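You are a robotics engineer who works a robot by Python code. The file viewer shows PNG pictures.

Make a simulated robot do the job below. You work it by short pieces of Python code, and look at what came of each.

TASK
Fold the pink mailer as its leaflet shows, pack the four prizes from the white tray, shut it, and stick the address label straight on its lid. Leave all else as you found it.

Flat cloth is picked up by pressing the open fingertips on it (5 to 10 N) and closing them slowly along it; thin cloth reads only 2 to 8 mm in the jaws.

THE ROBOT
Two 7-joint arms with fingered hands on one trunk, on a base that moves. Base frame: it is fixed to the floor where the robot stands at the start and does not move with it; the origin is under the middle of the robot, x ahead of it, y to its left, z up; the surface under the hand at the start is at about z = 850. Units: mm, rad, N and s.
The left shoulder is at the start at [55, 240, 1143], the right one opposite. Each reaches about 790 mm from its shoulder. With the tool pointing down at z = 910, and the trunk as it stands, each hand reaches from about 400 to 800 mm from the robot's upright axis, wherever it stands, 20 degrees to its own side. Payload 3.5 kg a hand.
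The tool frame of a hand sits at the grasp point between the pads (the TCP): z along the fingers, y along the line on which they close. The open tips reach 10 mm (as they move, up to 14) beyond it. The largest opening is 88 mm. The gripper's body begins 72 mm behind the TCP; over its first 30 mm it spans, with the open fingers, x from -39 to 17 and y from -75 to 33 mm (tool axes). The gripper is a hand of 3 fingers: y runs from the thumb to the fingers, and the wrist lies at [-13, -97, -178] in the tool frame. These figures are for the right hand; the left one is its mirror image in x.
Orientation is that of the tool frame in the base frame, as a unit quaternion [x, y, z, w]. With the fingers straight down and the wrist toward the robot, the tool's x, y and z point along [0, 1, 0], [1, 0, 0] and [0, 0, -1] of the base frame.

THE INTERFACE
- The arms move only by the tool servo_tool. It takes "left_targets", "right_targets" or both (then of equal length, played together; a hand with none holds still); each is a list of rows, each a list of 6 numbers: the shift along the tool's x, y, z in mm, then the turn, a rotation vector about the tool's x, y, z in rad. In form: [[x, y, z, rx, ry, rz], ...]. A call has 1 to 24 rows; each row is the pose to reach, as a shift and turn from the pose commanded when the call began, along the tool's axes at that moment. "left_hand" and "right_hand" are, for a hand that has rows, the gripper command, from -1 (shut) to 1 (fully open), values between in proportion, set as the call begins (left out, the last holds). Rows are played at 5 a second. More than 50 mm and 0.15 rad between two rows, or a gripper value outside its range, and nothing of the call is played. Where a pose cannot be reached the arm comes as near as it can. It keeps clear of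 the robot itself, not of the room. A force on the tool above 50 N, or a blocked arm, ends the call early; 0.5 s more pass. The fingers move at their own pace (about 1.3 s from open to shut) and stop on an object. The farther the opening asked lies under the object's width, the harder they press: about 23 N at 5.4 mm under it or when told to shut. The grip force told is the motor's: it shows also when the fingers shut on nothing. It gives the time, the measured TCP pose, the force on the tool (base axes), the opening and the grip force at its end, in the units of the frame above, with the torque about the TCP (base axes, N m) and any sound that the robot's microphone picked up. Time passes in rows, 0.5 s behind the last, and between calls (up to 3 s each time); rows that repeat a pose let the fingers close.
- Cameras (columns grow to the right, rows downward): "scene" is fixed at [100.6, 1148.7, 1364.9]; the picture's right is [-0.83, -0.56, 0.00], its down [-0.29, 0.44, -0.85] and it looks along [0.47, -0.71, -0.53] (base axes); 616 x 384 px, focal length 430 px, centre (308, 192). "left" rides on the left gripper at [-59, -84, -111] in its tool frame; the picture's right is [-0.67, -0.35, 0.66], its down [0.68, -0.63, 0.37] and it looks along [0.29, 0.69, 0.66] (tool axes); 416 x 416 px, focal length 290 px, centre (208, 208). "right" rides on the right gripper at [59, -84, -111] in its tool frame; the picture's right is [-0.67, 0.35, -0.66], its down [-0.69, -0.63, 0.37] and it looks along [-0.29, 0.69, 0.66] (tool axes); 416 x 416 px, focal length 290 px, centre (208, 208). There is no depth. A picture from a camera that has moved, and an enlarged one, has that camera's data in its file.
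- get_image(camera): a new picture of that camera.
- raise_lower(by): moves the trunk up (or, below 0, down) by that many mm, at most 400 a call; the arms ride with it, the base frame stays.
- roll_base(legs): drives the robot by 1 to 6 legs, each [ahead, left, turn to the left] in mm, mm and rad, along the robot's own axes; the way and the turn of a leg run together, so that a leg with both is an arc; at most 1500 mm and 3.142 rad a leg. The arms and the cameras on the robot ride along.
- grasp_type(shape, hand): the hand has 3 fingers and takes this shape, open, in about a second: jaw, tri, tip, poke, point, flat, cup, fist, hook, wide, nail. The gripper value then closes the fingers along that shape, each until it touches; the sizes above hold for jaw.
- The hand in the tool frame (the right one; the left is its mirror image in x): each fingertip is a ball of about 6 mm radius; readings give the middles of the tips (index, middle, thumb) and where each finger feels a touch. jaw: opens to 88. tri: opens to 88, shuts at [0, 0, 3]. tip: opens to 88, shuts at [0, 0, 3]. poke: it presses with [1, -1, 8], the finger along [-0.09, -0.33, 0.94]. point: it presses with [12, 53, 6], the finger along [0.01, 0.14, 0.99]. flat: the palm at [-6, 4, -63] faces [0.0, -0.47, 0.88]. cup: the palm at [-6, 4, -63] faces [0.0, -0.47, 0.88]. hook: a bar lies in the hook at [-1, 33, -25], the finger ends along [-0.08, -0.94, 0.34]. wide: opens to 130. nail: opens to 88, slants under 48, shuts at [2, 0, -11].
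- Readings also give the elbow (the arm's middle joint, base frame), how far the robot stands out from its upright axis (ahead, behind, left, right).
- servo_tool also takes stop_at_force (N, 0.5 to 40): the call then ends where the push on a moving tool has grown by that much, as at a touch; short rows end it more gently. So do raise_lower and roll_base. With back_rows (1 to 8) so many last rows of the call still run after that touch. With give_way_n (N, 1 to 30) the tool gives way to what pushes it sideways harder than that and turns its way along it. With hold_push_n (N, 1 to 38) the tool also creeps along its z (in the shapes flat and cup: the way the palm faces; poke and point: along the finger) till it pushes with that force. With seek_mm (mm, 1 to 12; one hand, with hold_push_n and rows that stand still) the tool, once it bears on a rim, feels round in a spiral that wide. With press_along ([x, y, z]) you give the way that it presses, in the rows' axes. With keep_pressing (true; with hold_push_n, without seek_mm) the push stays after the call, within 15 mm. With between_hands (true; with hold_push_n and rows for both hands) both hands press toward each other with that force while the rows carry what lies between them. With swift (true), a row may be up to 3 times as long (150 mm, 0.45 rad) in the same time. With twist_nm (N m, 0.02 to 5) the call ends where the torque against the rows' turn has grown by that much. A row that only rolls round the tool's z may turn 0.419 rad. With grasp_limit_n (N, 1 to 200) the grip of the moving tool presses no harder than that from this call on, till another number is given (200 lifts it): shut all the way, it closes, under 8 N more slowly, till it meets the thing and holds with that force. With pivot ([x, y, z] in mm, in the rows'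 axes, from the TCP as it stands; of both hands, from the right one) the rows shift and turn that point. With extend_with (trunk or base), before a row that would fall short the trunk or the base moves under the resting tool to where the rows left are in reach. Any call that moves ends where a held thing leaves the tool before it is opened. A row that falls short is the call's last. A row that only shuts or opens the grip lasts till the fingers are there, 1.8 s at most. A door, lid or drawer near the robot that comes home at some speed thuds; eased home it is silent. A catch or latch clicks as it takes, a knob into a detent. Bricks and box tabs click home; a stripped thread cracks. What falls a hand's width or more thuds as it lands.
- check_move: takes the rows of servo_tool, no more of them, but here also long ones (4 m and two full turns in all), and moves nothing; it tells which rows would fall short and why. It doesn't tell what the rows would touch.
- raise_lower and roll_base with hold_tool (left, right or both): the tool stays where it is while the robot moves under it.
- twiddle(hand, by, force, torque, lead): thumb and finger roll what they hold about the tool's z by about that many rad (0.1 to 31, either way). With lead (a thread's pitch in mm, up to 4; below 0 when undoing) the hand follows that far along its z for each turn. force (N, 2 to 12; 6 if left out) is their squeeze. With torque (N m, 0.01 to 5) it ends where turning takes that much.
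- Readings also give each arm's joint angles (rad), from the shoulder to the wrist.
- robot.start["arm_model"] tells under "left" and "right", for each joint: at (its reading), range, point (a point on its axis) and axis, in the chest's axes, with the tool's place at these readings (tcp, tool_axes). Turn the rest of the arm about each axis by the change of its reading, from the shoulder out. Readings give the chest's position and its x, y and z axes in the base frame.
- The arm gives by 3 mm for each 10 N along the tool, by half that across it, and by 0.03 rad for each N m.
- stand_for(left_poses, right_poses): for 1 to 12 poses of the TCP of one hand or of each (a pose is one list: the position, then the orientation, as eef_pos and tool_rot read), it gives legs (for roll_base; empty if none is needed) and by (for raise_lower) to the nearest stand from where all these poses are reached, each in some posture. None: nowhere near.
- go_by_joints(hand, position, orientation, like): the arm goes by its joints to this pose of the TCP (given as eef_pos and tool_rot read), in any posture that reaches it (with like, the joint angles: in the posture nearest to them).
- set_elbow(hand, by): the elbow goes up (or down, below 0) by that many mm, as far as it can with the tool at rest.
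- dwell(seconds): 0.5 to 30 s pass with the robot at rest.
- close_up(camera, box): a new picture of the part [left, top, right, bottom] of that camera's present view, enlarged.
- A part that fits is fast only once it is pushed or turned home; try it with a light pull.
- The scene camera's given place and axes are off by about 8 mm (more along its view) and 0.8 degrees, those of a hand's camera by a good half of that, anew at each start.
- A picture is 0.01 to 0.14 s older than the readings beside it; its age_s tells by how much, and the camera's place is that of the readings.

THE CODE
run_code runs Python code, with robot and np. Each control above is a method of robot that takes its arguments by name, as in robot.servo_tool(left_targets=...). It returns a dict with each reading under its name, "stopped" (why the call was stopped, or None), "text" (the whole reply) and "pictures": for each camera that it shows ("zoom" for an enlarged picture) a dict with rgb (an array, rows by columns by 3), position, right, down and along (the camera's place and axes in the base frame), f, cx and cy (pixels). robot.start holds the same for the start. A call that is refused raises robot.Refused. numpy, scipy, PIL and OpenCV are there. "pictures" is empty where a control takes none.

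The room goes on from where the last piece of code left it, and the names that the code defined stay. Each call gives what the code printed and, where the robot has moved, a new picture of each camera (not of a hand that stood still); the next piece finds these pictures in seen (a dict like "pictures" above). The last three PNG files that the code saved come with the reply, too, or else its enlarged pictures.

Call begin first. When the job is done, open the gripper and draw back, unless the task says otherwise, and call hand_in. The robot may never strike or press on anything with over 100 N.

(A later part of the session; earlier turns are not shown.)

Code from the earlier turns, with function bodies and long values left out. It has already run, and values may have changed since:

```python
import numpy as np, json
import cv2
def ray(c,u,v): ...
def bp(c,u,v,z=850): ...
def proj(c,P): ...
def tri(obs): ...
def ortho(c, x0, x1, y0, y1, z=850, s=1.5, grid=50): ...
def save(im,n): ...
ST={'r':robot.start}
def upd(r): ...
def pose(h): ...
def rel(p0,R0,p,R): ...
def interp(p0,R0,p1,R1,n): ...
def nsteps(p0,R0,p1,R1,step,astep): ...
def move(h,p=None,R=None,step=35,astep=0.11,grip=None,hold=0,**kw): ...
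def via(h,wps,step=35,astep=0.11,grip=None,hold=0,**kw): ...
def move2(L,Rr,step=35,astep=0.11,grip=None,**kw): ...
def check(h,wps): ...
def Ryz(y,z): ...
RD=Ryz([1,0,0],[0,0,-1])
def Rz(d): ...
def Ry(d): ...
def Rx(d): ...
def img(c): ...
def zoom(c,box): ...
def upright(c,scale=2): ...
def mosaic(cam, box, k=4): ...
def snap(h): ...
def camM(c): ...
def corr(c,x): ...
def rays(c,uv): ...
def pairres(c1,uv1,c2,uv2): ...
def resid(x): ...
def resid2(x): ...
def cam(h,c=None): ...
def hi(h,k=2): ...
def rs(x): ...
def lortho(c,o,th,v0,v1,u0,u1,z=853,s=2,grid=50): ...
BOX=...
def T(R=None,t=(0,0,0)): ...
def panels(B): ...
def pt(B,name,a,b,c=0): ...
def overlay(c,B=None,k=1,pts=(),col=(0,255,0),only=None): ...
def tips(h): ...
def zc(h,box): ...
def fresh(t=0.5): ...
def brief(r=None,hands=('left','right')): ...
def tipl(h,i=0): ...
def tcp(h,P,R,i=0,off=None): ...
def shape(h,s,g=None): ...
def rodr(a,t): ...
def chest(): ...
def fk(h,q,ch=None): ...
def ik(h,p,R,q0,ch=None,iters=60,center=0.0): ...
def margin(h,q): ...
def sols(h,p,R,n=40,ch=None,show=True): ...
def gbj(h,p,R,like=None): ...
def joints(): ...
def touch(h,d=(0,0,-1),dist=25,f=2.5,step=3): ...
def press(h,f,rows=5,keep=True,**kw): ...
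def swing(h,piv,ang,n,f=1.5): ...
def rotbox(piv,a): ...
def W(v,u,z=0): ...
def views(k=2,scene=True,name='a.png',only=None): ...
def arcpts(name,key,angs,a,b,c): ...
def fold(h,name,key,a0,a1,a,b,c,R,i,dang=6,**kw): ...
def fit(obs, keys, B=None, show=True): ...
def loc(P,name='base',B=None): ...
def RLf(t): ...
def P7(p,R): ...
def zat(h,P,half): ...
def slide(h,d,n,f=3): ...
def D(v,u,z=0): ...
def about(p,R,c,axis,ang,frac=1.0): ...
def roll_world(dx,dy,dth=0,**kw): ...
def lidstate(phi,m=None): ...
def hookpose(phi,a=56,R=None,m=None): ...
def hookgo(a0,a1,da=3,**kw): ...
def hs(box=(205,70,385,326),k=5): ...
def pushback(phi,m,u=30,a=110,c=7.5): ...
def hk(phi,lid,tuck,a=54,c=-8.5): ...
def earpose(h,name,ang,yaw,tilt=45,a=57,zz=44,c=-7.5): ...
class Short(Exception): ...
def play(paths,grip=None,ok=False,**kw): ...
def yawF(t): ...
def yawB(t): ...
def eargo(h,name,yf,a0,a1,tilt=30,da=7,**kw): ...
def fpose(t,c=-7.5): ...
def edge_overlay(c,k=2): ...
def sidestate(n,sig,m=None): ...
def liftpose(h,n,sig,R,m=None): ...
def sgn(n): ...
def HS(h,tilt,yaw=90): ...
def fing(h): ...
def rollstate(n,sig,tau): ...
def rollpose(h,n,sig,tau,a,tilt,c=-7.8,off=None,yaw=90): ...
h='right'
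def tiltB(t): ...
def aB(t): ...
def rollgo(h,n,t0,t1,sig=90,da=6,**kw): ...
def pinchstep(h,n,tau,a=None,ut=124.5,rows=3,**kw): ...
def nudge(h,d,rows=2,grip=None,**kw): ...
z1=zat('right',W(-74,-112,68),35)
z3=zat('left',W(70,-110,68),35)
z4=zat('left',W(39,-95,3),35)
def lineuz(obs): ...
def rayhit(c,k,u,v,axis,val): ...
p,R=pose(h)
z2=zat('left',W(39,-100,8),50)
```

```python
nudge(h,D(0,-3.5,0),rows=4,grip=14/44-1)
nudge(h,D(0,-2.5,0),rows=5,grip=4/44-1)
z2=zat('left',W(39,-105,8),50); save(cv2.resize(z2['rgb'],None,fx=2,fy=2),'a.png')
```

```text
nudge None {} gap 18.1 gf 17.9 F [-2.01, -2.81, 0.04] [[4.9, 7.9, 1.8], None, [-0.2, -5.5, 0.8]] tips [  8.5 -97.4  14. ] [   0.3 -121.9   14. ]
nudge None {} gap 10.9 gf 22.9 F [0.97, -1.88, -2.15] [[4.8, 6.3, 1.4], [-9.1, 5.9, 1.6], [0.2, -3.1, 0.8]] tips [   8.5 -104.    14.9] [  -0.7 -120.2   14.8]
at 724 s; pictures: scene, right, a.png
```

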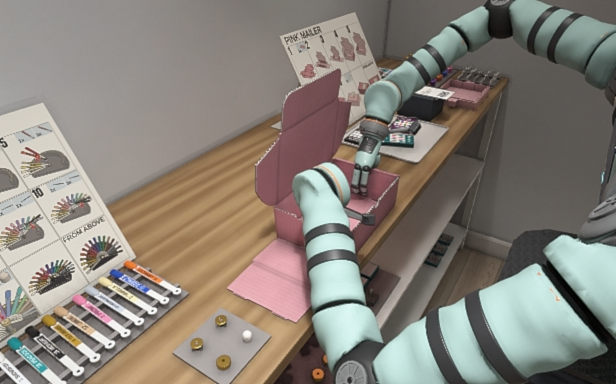

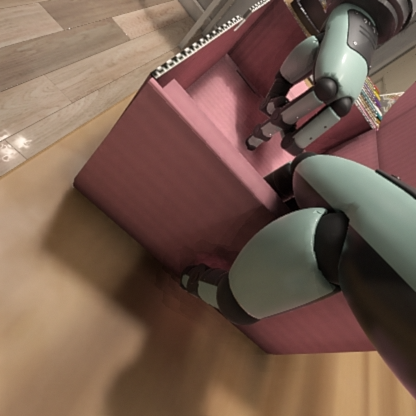

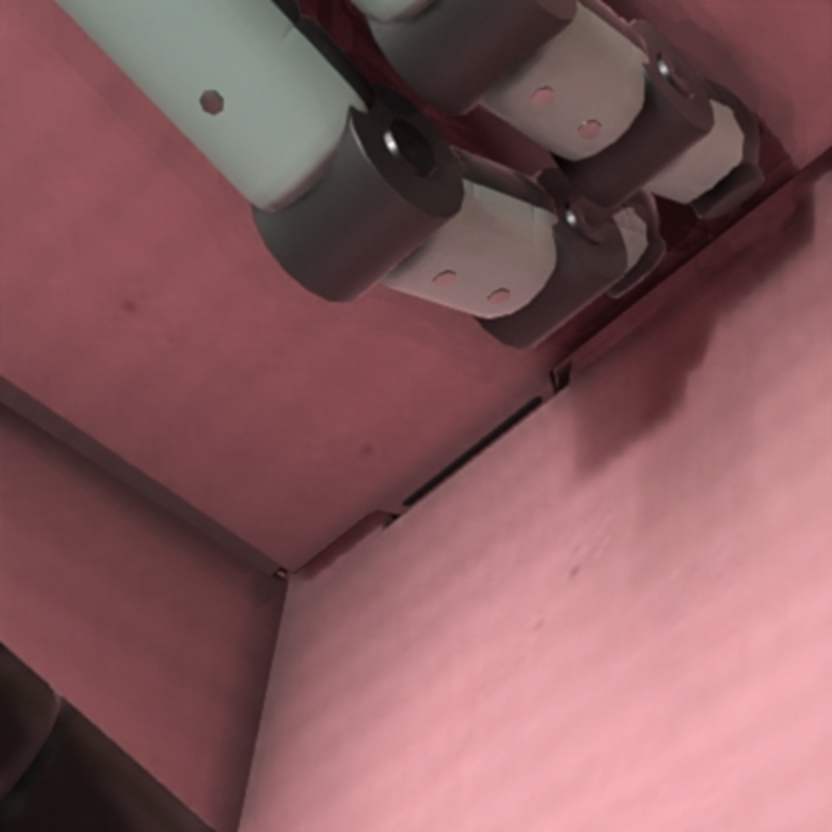

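```python
def sounds(r):
    return [l for l in r['text'].split('\n') if any(w in l.lower() for w in ('sound','click','heard','thud','crack'))]
LOG=[]
def upd(r):
    ST['r']=r; s=sounds(r)
    if s: print('  SOUND',s); LOG.append((r['clock'],s))
    return r
nudge(h,D(0,0,-2),rows=2)
nudge(h,D(0,0,-2),rows=2)
z2=zat('left',W(39,-105,8),40); z3=zat('scene',W(-30,-105,20),32)
save(cv2.resize(z2['rgb'],None,fx=2,fy=2),'a.png'); save(cv2.resize(z3['rgb'],None,fx=2,fy=2),'b.png')
```

```text
nudge None {} gap 10.8 gf 23.1 F [-0.44, 0.03, 2.63] [[5.1, 5.9, 2.4], [-9.5, 6.4, 1.9], [1.0, -3.3, 0.6]] tips [   8.5 -104.2   14.5] [  -0.6 -120.4   14.4]
nudge None {} gap 10.2 gf 23.0 F [-0.5, -0.8, 7.48] [[5.9, 5.5, 1.4], [-10.1, 6.1, 0.8], [0.7, -2.6, 0.8]] tips [   8.8 -103.9   14.4] [  -0.5 -120.3   12.8]
at 727 s; pictures: scene, a.png, b.png
```

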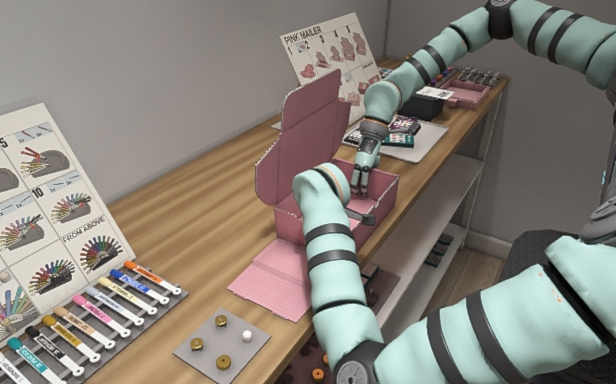

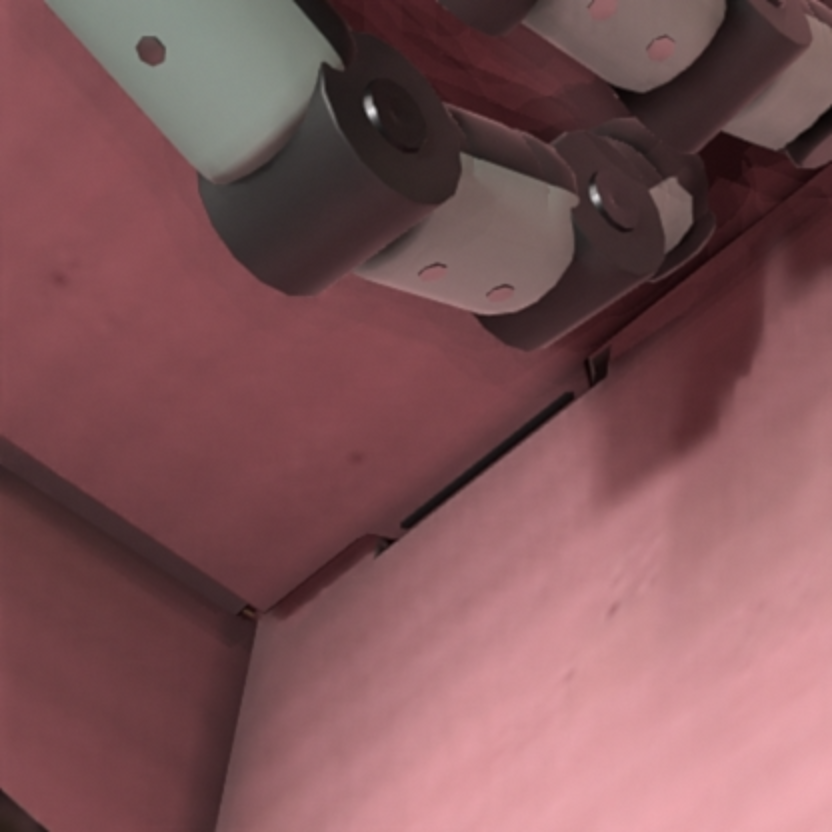

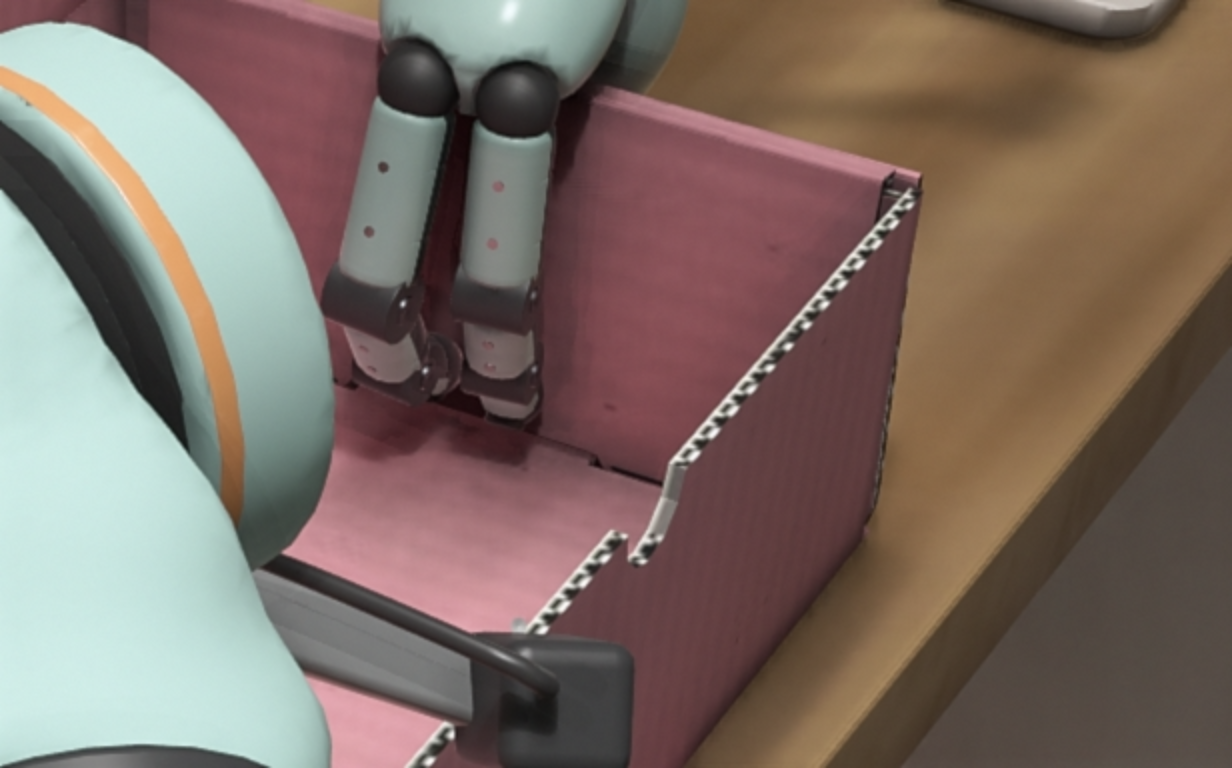

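```python
nudge(h,D(0,0,2),rows=4,grip=18/44-1)
nudge(h,D(0,0,0),rows=4,grip=32/44-1)
z2=zat('left',W(39,-105,8),40); z3=zat('scene',W(-30,-105,20),32)
save(cv2.resize(z2['rgb'],None,fx=2,fy=2),'a.png'); save(cv2.resize(z3['rgb'],None,fx=2,fy=2),'b.png')
print(ST['r']['text'])
```

```text
SOUND ['heard: click, click']
nudge None {'heard': 'click, click'} gap 15.5 gf 0.1 F [0.1, 2.28, -1.14] [None, [-9.8, 6.6, 0.7], None] tips [   9.7 -103.8   13.5] [  -0.1 -124.5   13.5]
nudge None {} gap 31.7 gf 0.2 F [0.13, 0.13, 0.31] None tips [  9.9 -93.4  12.5] [  -0.5 -137.4   13. ]
clock: 732.9
left_eef_pos: [426.3, 556.3, 860.4]
left_tool_rot: [0.973, 0.212, 0.018, 0.087]
left_contact_force: [-1.3, 0.6, 16.2]
left_mean force: [-0.7, -0.52, 15.66]
left_still pressing with: 15
left_moment: [-0.14, 0.0, 0.0]
left_finger_gap: 0.0
left_grip_force: 0.1
left_shape: poke
left_fingertips: [[-1.2, 3.0, 3.3], [7.5, -3.5, -40.7], [-5.3, -2.7, -34.7]]
left_touch: [[-2.8, 7.4, 9.1], -, -]
left_joint angles: [0.75, 0.527, -0.572, 1.78, -2.484, 1.328, 2.491]
left_elbow: [191.3, 873.2, 940.6]
right_eef_pos: [432.0, 409.8, 866.8]
right_tool_rot: [-0.012, 1.0, -0.003, -0.001]
right_contact_force: [-0.3, -0.5, -0.8]
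right_mean force: [0.13, 0.13, 0.31]
right_moment: [0.01, 0.0, 0.03]
right_finger_gap: 31.7
right_grip_force: 0.2
right_shape: jaw
right_fingertips: [[5.4, 21.0, 2.4], [-10.3, 21.8, 2.1], [0.2, -22.2, 1.9]]
right_joint angles: [1.765, 0.944, -1.991, 1.588, -0.703, 0.686, 1.646]
right_elbow: [272.4, 153.0, 1208.3]
trunk travel left (down, up): [-224.0, 231.0]
robot x, y, heading: [-67.0, 527.0, 0.004]
stands out: [567.0, 261.0, 422.0, 453.0]
chest position: [-52.8, 525.9, 1146.5]
chest axes: [[0.9898, 0.0028, -0.1425], [-0.0028, 1.0, 0.0003], [0.1425, 0.0001, 0.9898]]
at 733 s; pictures: scene, right, a.png, b.png
```

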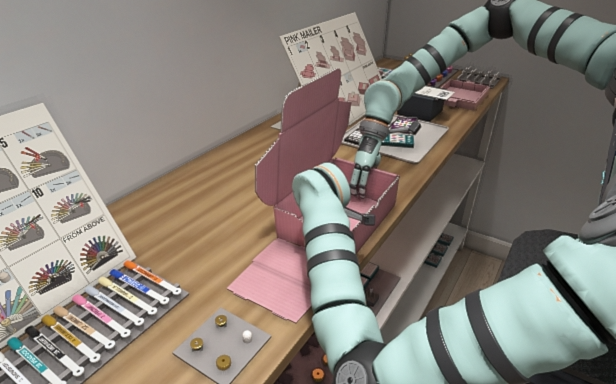

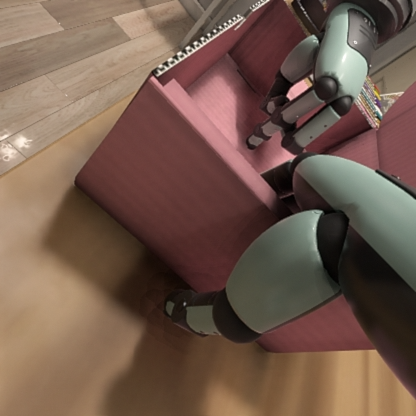

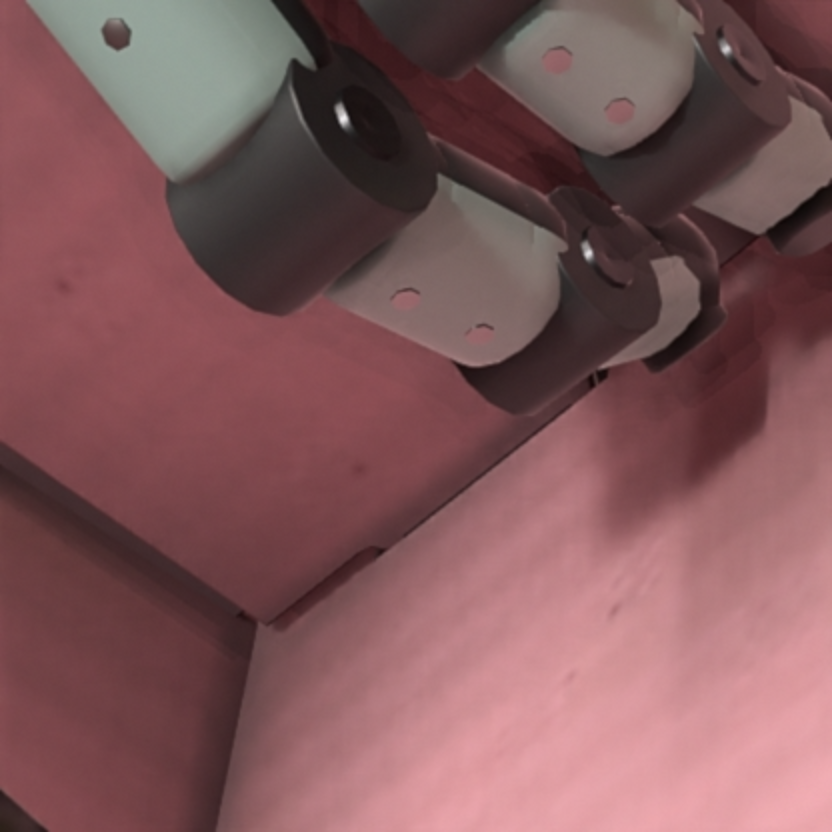

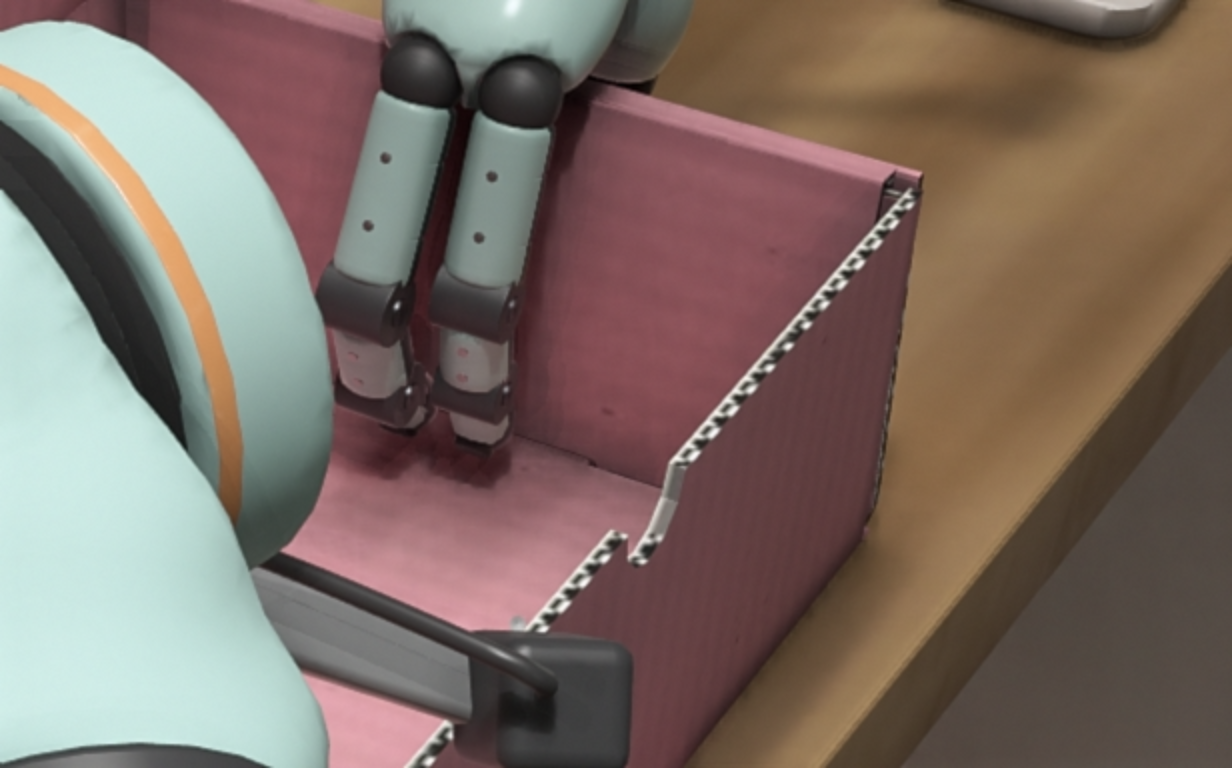

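```python
BOX.update(rollstate('R',90,180)); BOX.update(eFR=90,eBR=90)
p,R=pose(h); move(h,W(0,-111.5,35),step=10)
move(h,grip=-1,hold=5,grasp_limit_n=20); fresh()
p,R=pose('left'); move('left',p+[0,0,125]); move('left',[380,720,1030],Rz(-45)*Ry(-20)*RD)
fresh(); p,R=pose(h); move(h,p+[-38,0,0],step=5); fresh(); brief()
BOX['o'][:2]+=(pose(h)[0]-p)[:2]
move(h,grip=60/44-1,hold=5); p,R=pose(h); move(h,p+[0,0,75]); fresh()
S2=hs((215,60,440,345),4); save(overlay(S2),'b.png')
views(scene=False)
```

```text
t=742.7 stopped=None
 left: p=[382.0, 719.8, 1029.8] y=[0.67, -0.66, 0.34] z=[0.24, -0.24, -0.94] F=[-0.01, 0.01, -0.04] gap=0.0 gf=0.2 touch=None
 right: p=[394.6, 413.6, 887.7] y=[-0.03, 1.0, -0.01] z=[-0.0, -0.01, -1.0] F=[-0.32, -0.89, 1.12] gap=3.3 gf=19.6 touch=[[10.2, 1.0, 2.5], [-7.6, 2.9, 3.1], [1.5, -7.4, 1.6]]
at 747 s; pictures: scene, right, left, b.png, a.png
```

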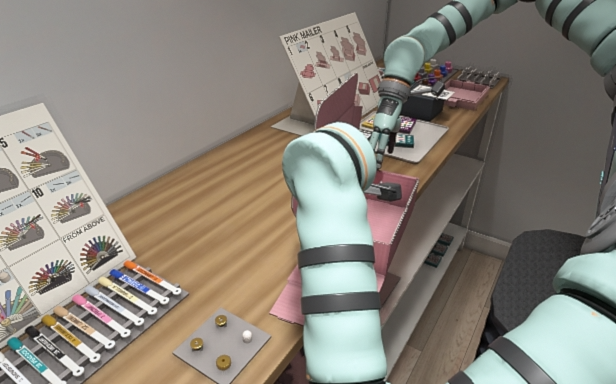

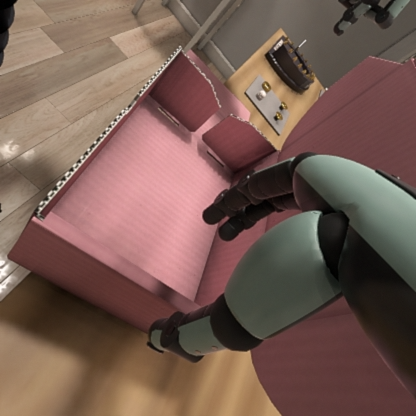

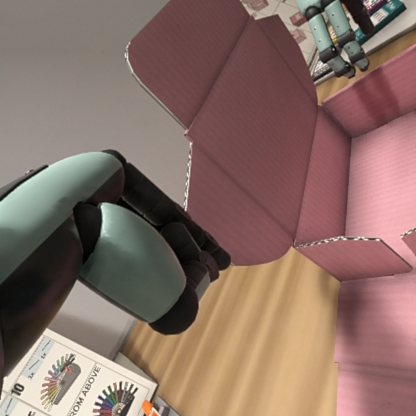

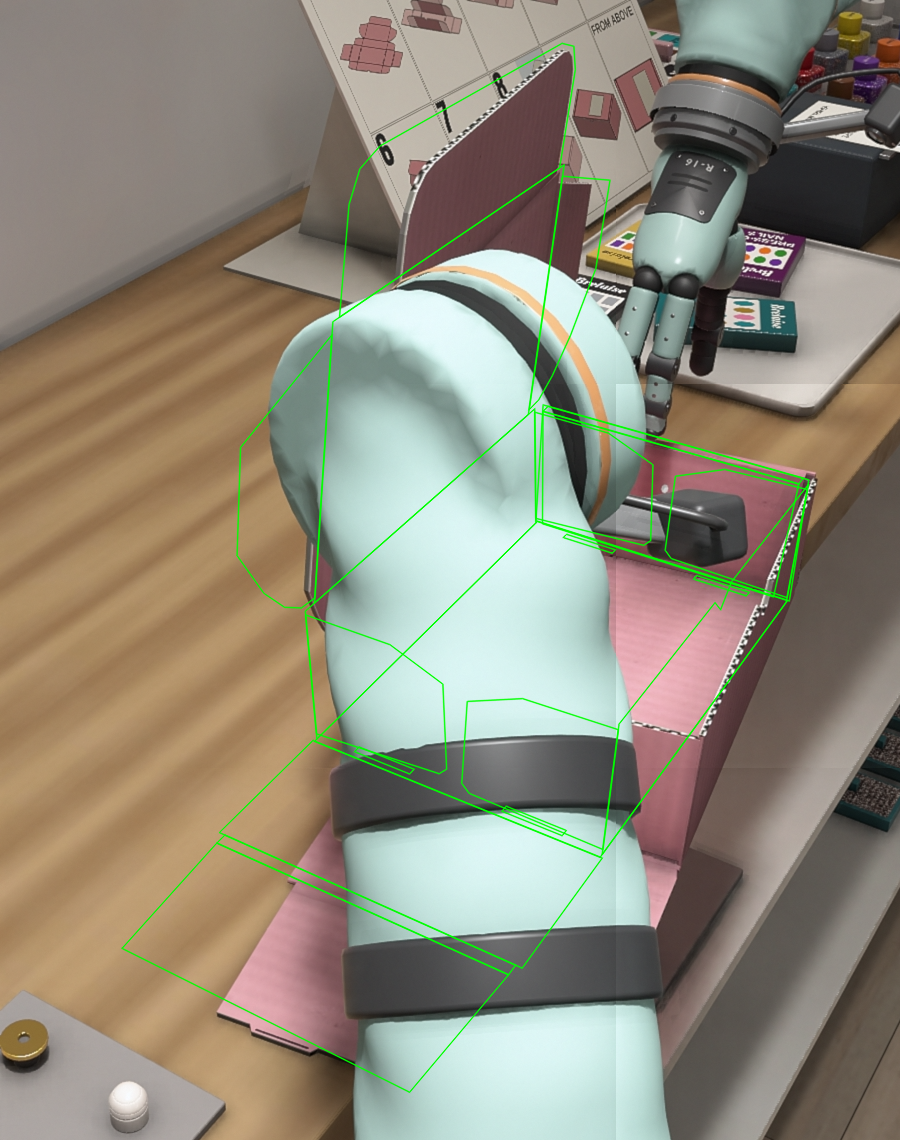

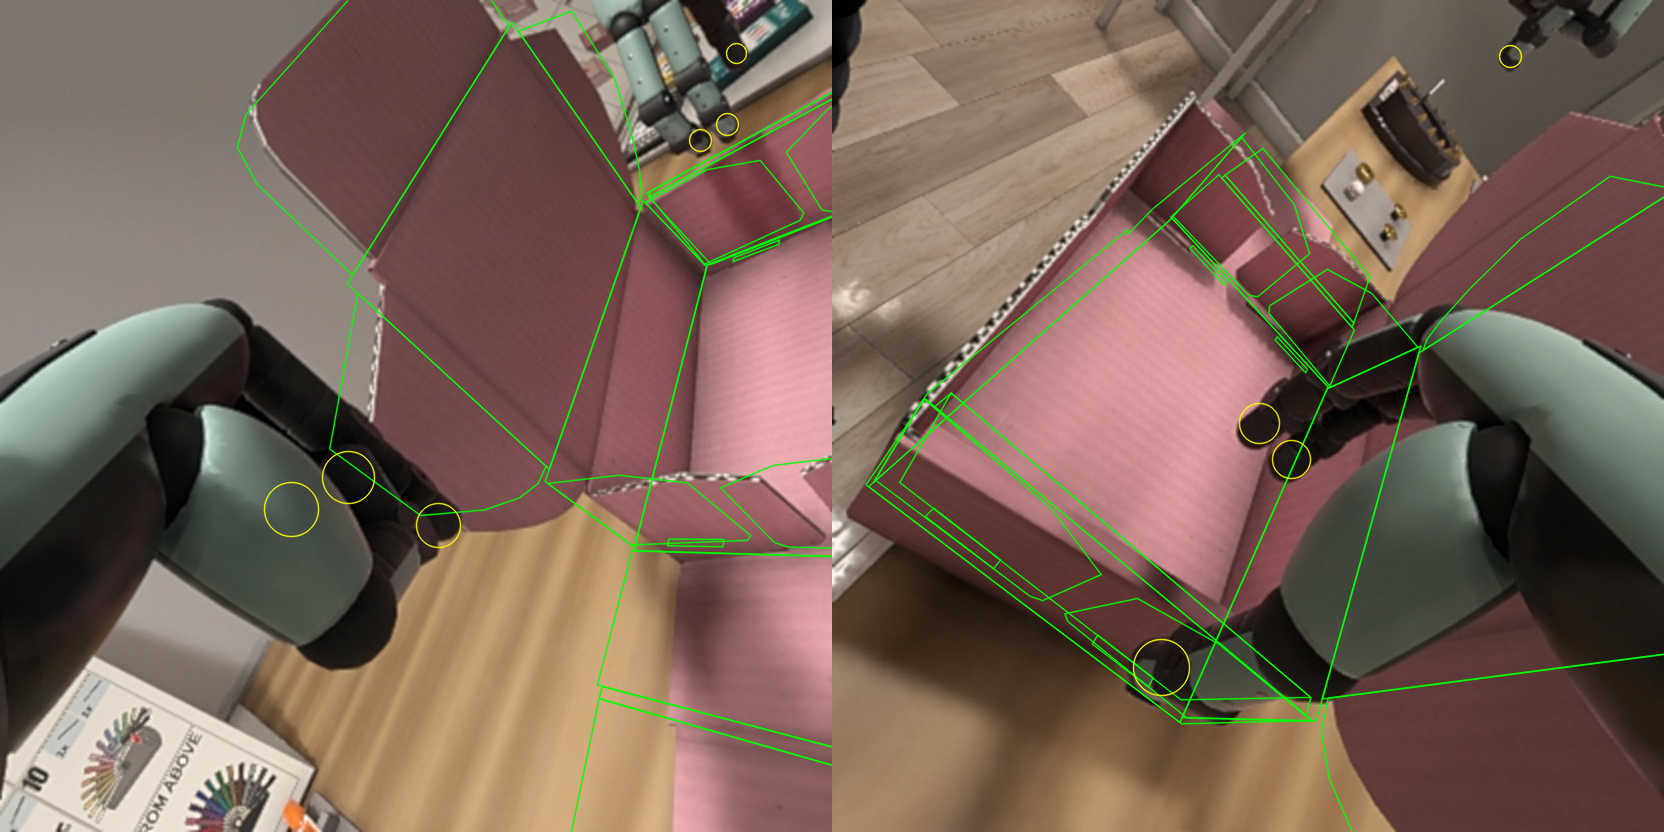

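```python
cl,cr=cam('left'),cam('right')
BOX['th']=12
fit([(S2,1,'iL',(70.5,-68),(218,1011)),(S2,1,'sL',(74.5,-75),(289,880)),(S2,1,'front',(73,-112.5),(702,736)),(S2,1,'front',(73,112.5),(814,478)),(S2,1,'front',(73,-10),(757,606)),(cl,2,'back',(72,112.5),(585,494)),(cl,2,'lid',(144,105),(369,267)),(cl,2,'base',(74,114.5),(680,565)),(cl,2,'sL',(74.5,-75),(669,725)),(cl,2,'eBL',(70,-54),(757,478)),(cr,2,'front',(73,-112.5),(1194-832,95)),(cr,2,'front',(73,112.5),(905-832,432)),(cr,2,'eBL',(70,-54),(1278-832,226)),(cr,2,'eFL',(70,54),(1275-832,214))],['x','y','th','front','back','lid','eBL','eFL'])
print([pt(BOX,'iL',a,b) for a,b in((54,68),(54,-68))],W(-74,114),W(-74,-114),W(74,114))
views(scene=False)
```

```text
{'x': np.float64(378.1), 'y': np.float64(522.3), 'th': np.float64(9.5), 'front': np.float64(87.8), 'back': np.float64(86.4), 'lid': np.float64(7.5), 'eBL': np.float64(90.1), 'eFL': np.float64(89.9)} res [-0.3  0.1 -0.8 -0.5 -0.9 -1.6 -1.  -1.7  0.1 -2.5  1.3 -0.1  1.1  1.9  1.   1.4 -0.  -0.6  1.5  0.3  0.1 -1.9 -0.9 -1.5  8.2  1.7 -0.8 -0.3]
[array([269.9, 756.7, 852. ]), array([404. , 779.1, 852. ])] [286.2 622.5 852. ] [323.9 397.7 852. ] [432.2 647.  852. ]
at 747 s; pictures: a.png
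```

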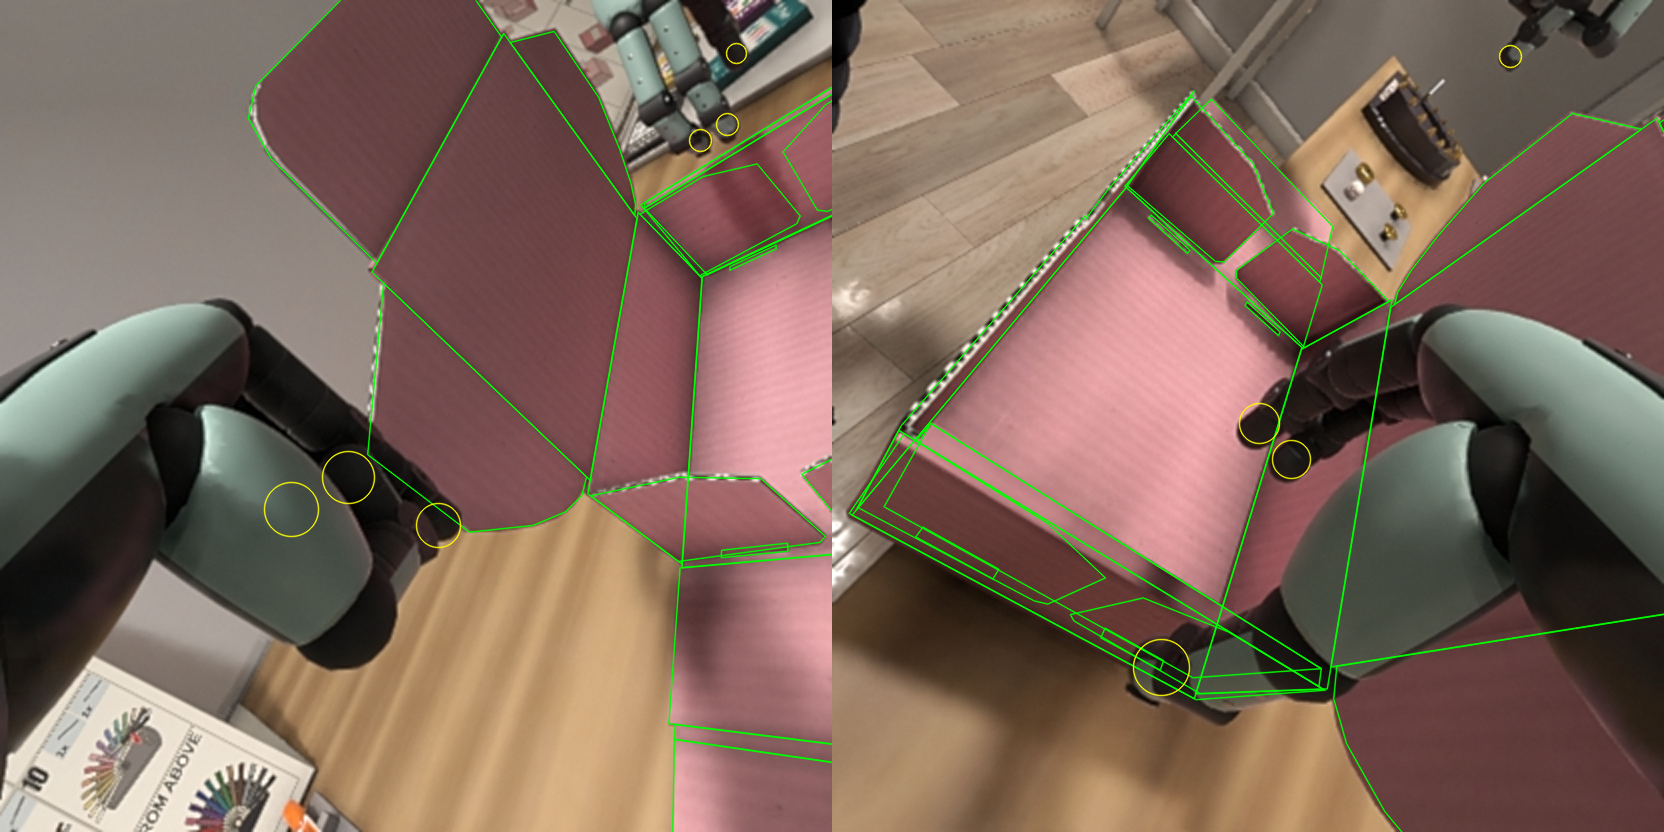

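```python
h='right'
RHR=Rz(BOX['th']+78)*Ry(-1.0)*RD
wp=[(W(5,-45,115),RHR),(W(5,-45,28),RHR)]
print(check(h,wp)); via(h,wp); touch(h); press(h,18); fresh(); brief(); print([loc(t) for t in tips(h)])
shape('left','nail',0.0)
RT=HS('left',42,yaw=72)
def lift2(sig,m=None,a=61,tilt=None):
    R=HS('left',np.interp(sig,[0,80],[42,30]),yaw=np.interp(sig,[10,60],[72,85]))
    return tcp('left',pt(sidestate('L',sig,m),'iL',a,np.interp(sig,[5,30],[20,5]),-8),R,2),R
p0,R0=lift2(0); pin=p0+[0,0,-3]
wp=[(pin+D(-10,32,90),R0),(pin+D(-10,32,0),R0),(pin,R0)]
print(pin,check('left',wp+[lift2(t) for t in (20,50,80)])); joints()
```

```text
every row is in reach
right fingertips at the last pose, as now bent (base frame): [[385.0, 514.0, 874.0], [400.0, 513.0, 874.0], [388.0, 441.0, 874.0]]
  touch right [384.8 515.  859.1] [0.3, 1.1, 1.8] [None, [-6.2, 35.7, 10.2], [3.6, -41.3, 9.0]]
t=753.2 stopped=None
 left: p=[379.3, 720.0, 1031.3] y=[0.67, -0.66, 0.34] z=[0.24, -0.24, -0.94] F=[-0.22, -0.06, 0.05] gap=0.0 gf=0.0 touch=None
 right: p=[388.1, 478.1, 861.7] y=[0.04, 1.0, 0.01] z=[0.0, 0.01, -1.0] F=[-1.73, -0.74, 17.15] gap=61.7 gf=0.0 touch=[None, [-6.6, 35.6, 10.1], [2.9, -42.2, 9.3]]
 right_still pressing with: 18
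[array([ 6. , -9.4,  7.2]), array([ 18.8, -12.1,   7. ]), array([ -6.5, -81. ,   6.2])]
[329.  746.3 851.8] every row is in reach
left fingertips at the last pose, as now bent (base frame): [[366.0, 590.0, 1020.0], [364.0, 632.0, 1029.0], [355.0, 637.0, 992.0]]
left [0.524, 0.894, 0.04, 2.292, -2.372, 1.555, 2.768] elbow [119.1, 989.9, 981.2]
right [1.866, 0.829, -2.084, 1.775, -0.688, 0.346, 1.998] elbow [283.2, 189.1, 1225.7]
at 758 s; pictures: scene, right, left
```

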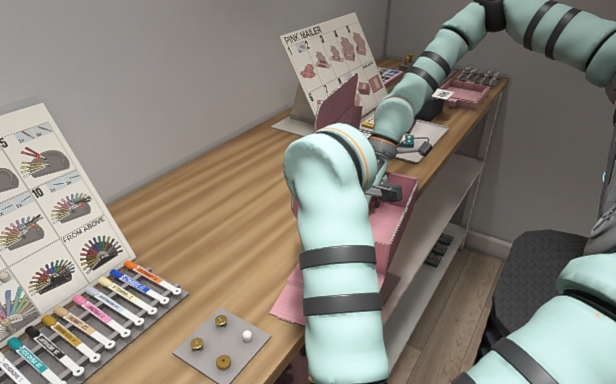

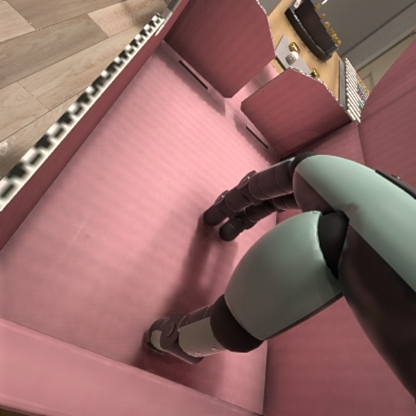

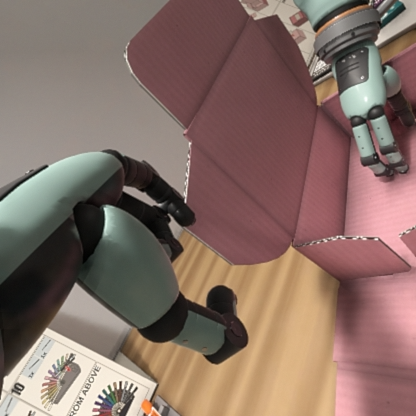

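```python
upd(robot.set_elbow(hand='left',by=80)); fresh()
via('left',wp[:2],step=25); fresh(); print(tips('left')); joints()
c0=edge_overlay(cam('left'))
via('left',wp[2:],step=6,stop_at_force=3); fresh(); print(tips('left'))
via('left',[lift2(t) for t in np.arange(1,26,2.)],step=12); fresh(); brief()
BOX.update(sidestate('L',25))
save(np.hstack([c0,edge_overlay(cam('left'))]),'a.png')
```

```text
[[321.4 761.6 877.1]
 [307.7 803.1 877. ]
 [302.3 799.5 839.6]]
left [-0.099, 0.764, 0.052, 1.913, -1.381, 1.11, 1.47] elbow [-46.5, 977.6, 928.2]
right [1.866, 0.827, -2.086, 1.772, -0.688, 0.346, 2.0] elbow [283.3, 190.9, 1227.3]
[[336.2 736.2 878.6]
 [322.6 777.8 878.5]
 [317.1 774.1 841.1]]
t=768.7 stopped=None
 left: p=[342.7, 726.4, 932.1] y=[0.31, -0.73, 0.61] z=[0.25, -0.56, -0.79] F=[-0.69, 0.79, -0.32] gap=44.4 gf=0.0 touch=[None, None, [-0.9, -23.3, -13.2]]
 right: p=[388.3, 478.5, 861.5] y=[0.05, 1.0, 0.0] z=[0.0, 0.0, -1.0] F=[-0.65, -0.23, 17.89] gap=59.9 gf=0.9 touch=[[8.6, 37.1, 10.4], [-7.1, 34.5, 10.1], [3.3, -42.2, 8.8]]
 right_still pressing with: 18
at 769 s; pictures: scene, left, a.png
```

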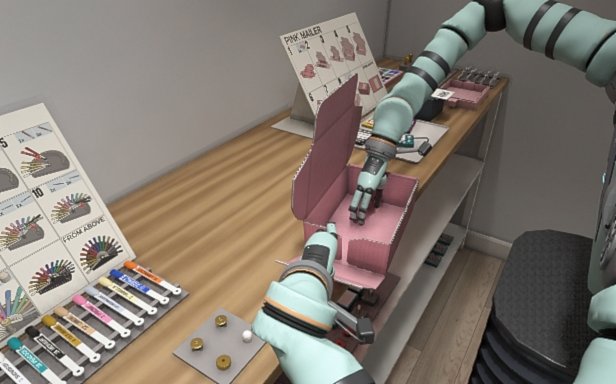

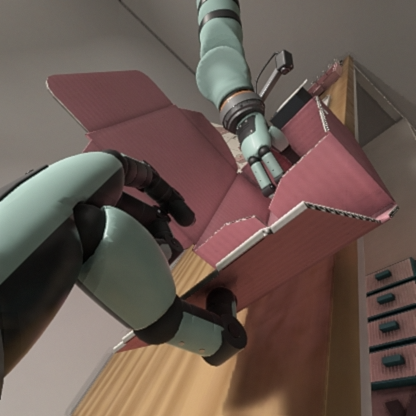

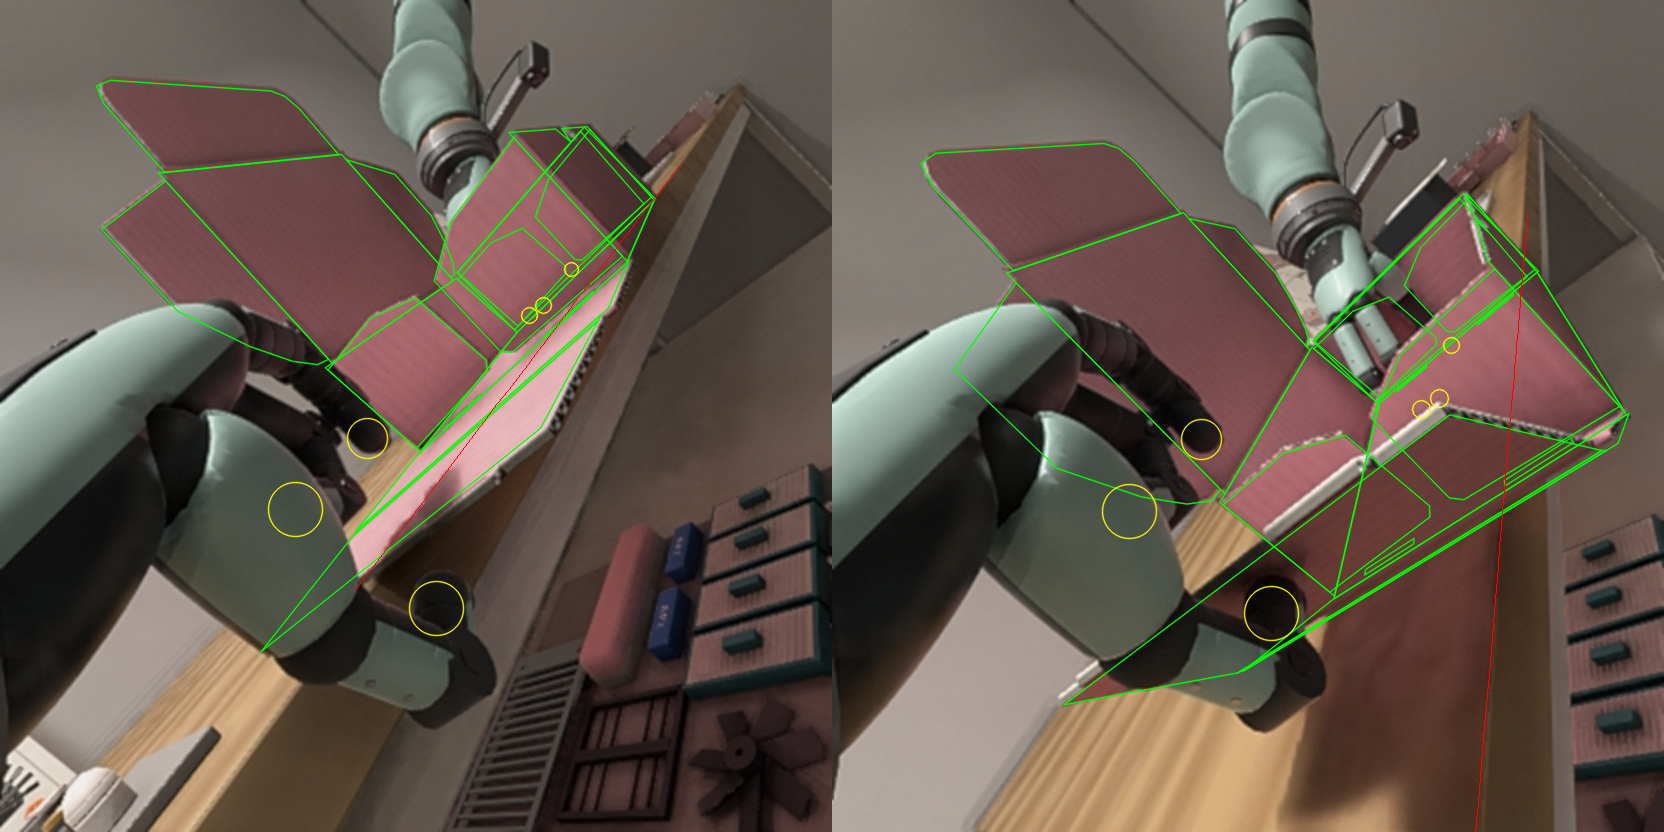

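```python
via('left',[lift2(t) for t in np.arange(27,67,3.)],step=14); fresh(); brief(hands=['left'])
BOX.update(sidestate('L',66)); c0=overlay(cam('right'),k=2,pts=tips('left'))
via('left',[lift2(t) for t in np.arange(69,85,3.)],step=10); fresh(); brief(hands=['left']); joints()
BOX.update(sidestate('L',84)); c1=overlay(cam('right'),k=2,pts=tips('left'))
via('left',[lift2(84-35*(1-m),m=m) for m in np.linspace(1,0,10)[1:]]+[lift2(42,m=0)],step=16); fresh()
p,R=pose('left'); move('left',p+D(0,45,25)); fresh()
BOX.update(sidestate('L',53,0))
save(np.hstack([c0,c1]),'a.png')
save(overlay(cam('left'),k=2),'b.png')
S2=hs((250,150,440,310),4); save(overlay(S2),'c.png')
```

```text
t=772.5 stopped=None
 left: p=[355.2, 642.7, 994.9] y=[0.21, -0.82, 0.54] z=[0.13, -0.52, -0.84] F=[-0.43, 0.93, 0.27] gap=44.8 gf=0.0 touch=[None, None, [1.7, -24.9, -5.4]]
 right_still pressing with: 18
t=774.6 stopped=None
 left: p=[363.2, 597.1, 996.7] y=[0.22, -0.84, 0.5] z=[0.13, -0.48, -0.87] F=[-0.71, 0.91, -0.03] gap=44.0 gf=0.1 touch=[None, None, [1.8, -24.0, -4.0]]
 right_still pressing with: 18
left [0.672, 0.862, -0.38, 2.129, -1.88, 1.091, 2.454] elbow [160.2, 964.3, 987.0]
right [1.871, 0.824, -2.091, 1.773, -0.686, 0.346, 2.007] elbow [282.7, 189.9, 1227.1]
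at 779 s; pictures: scene, left, a.png, b.png, c.png
```

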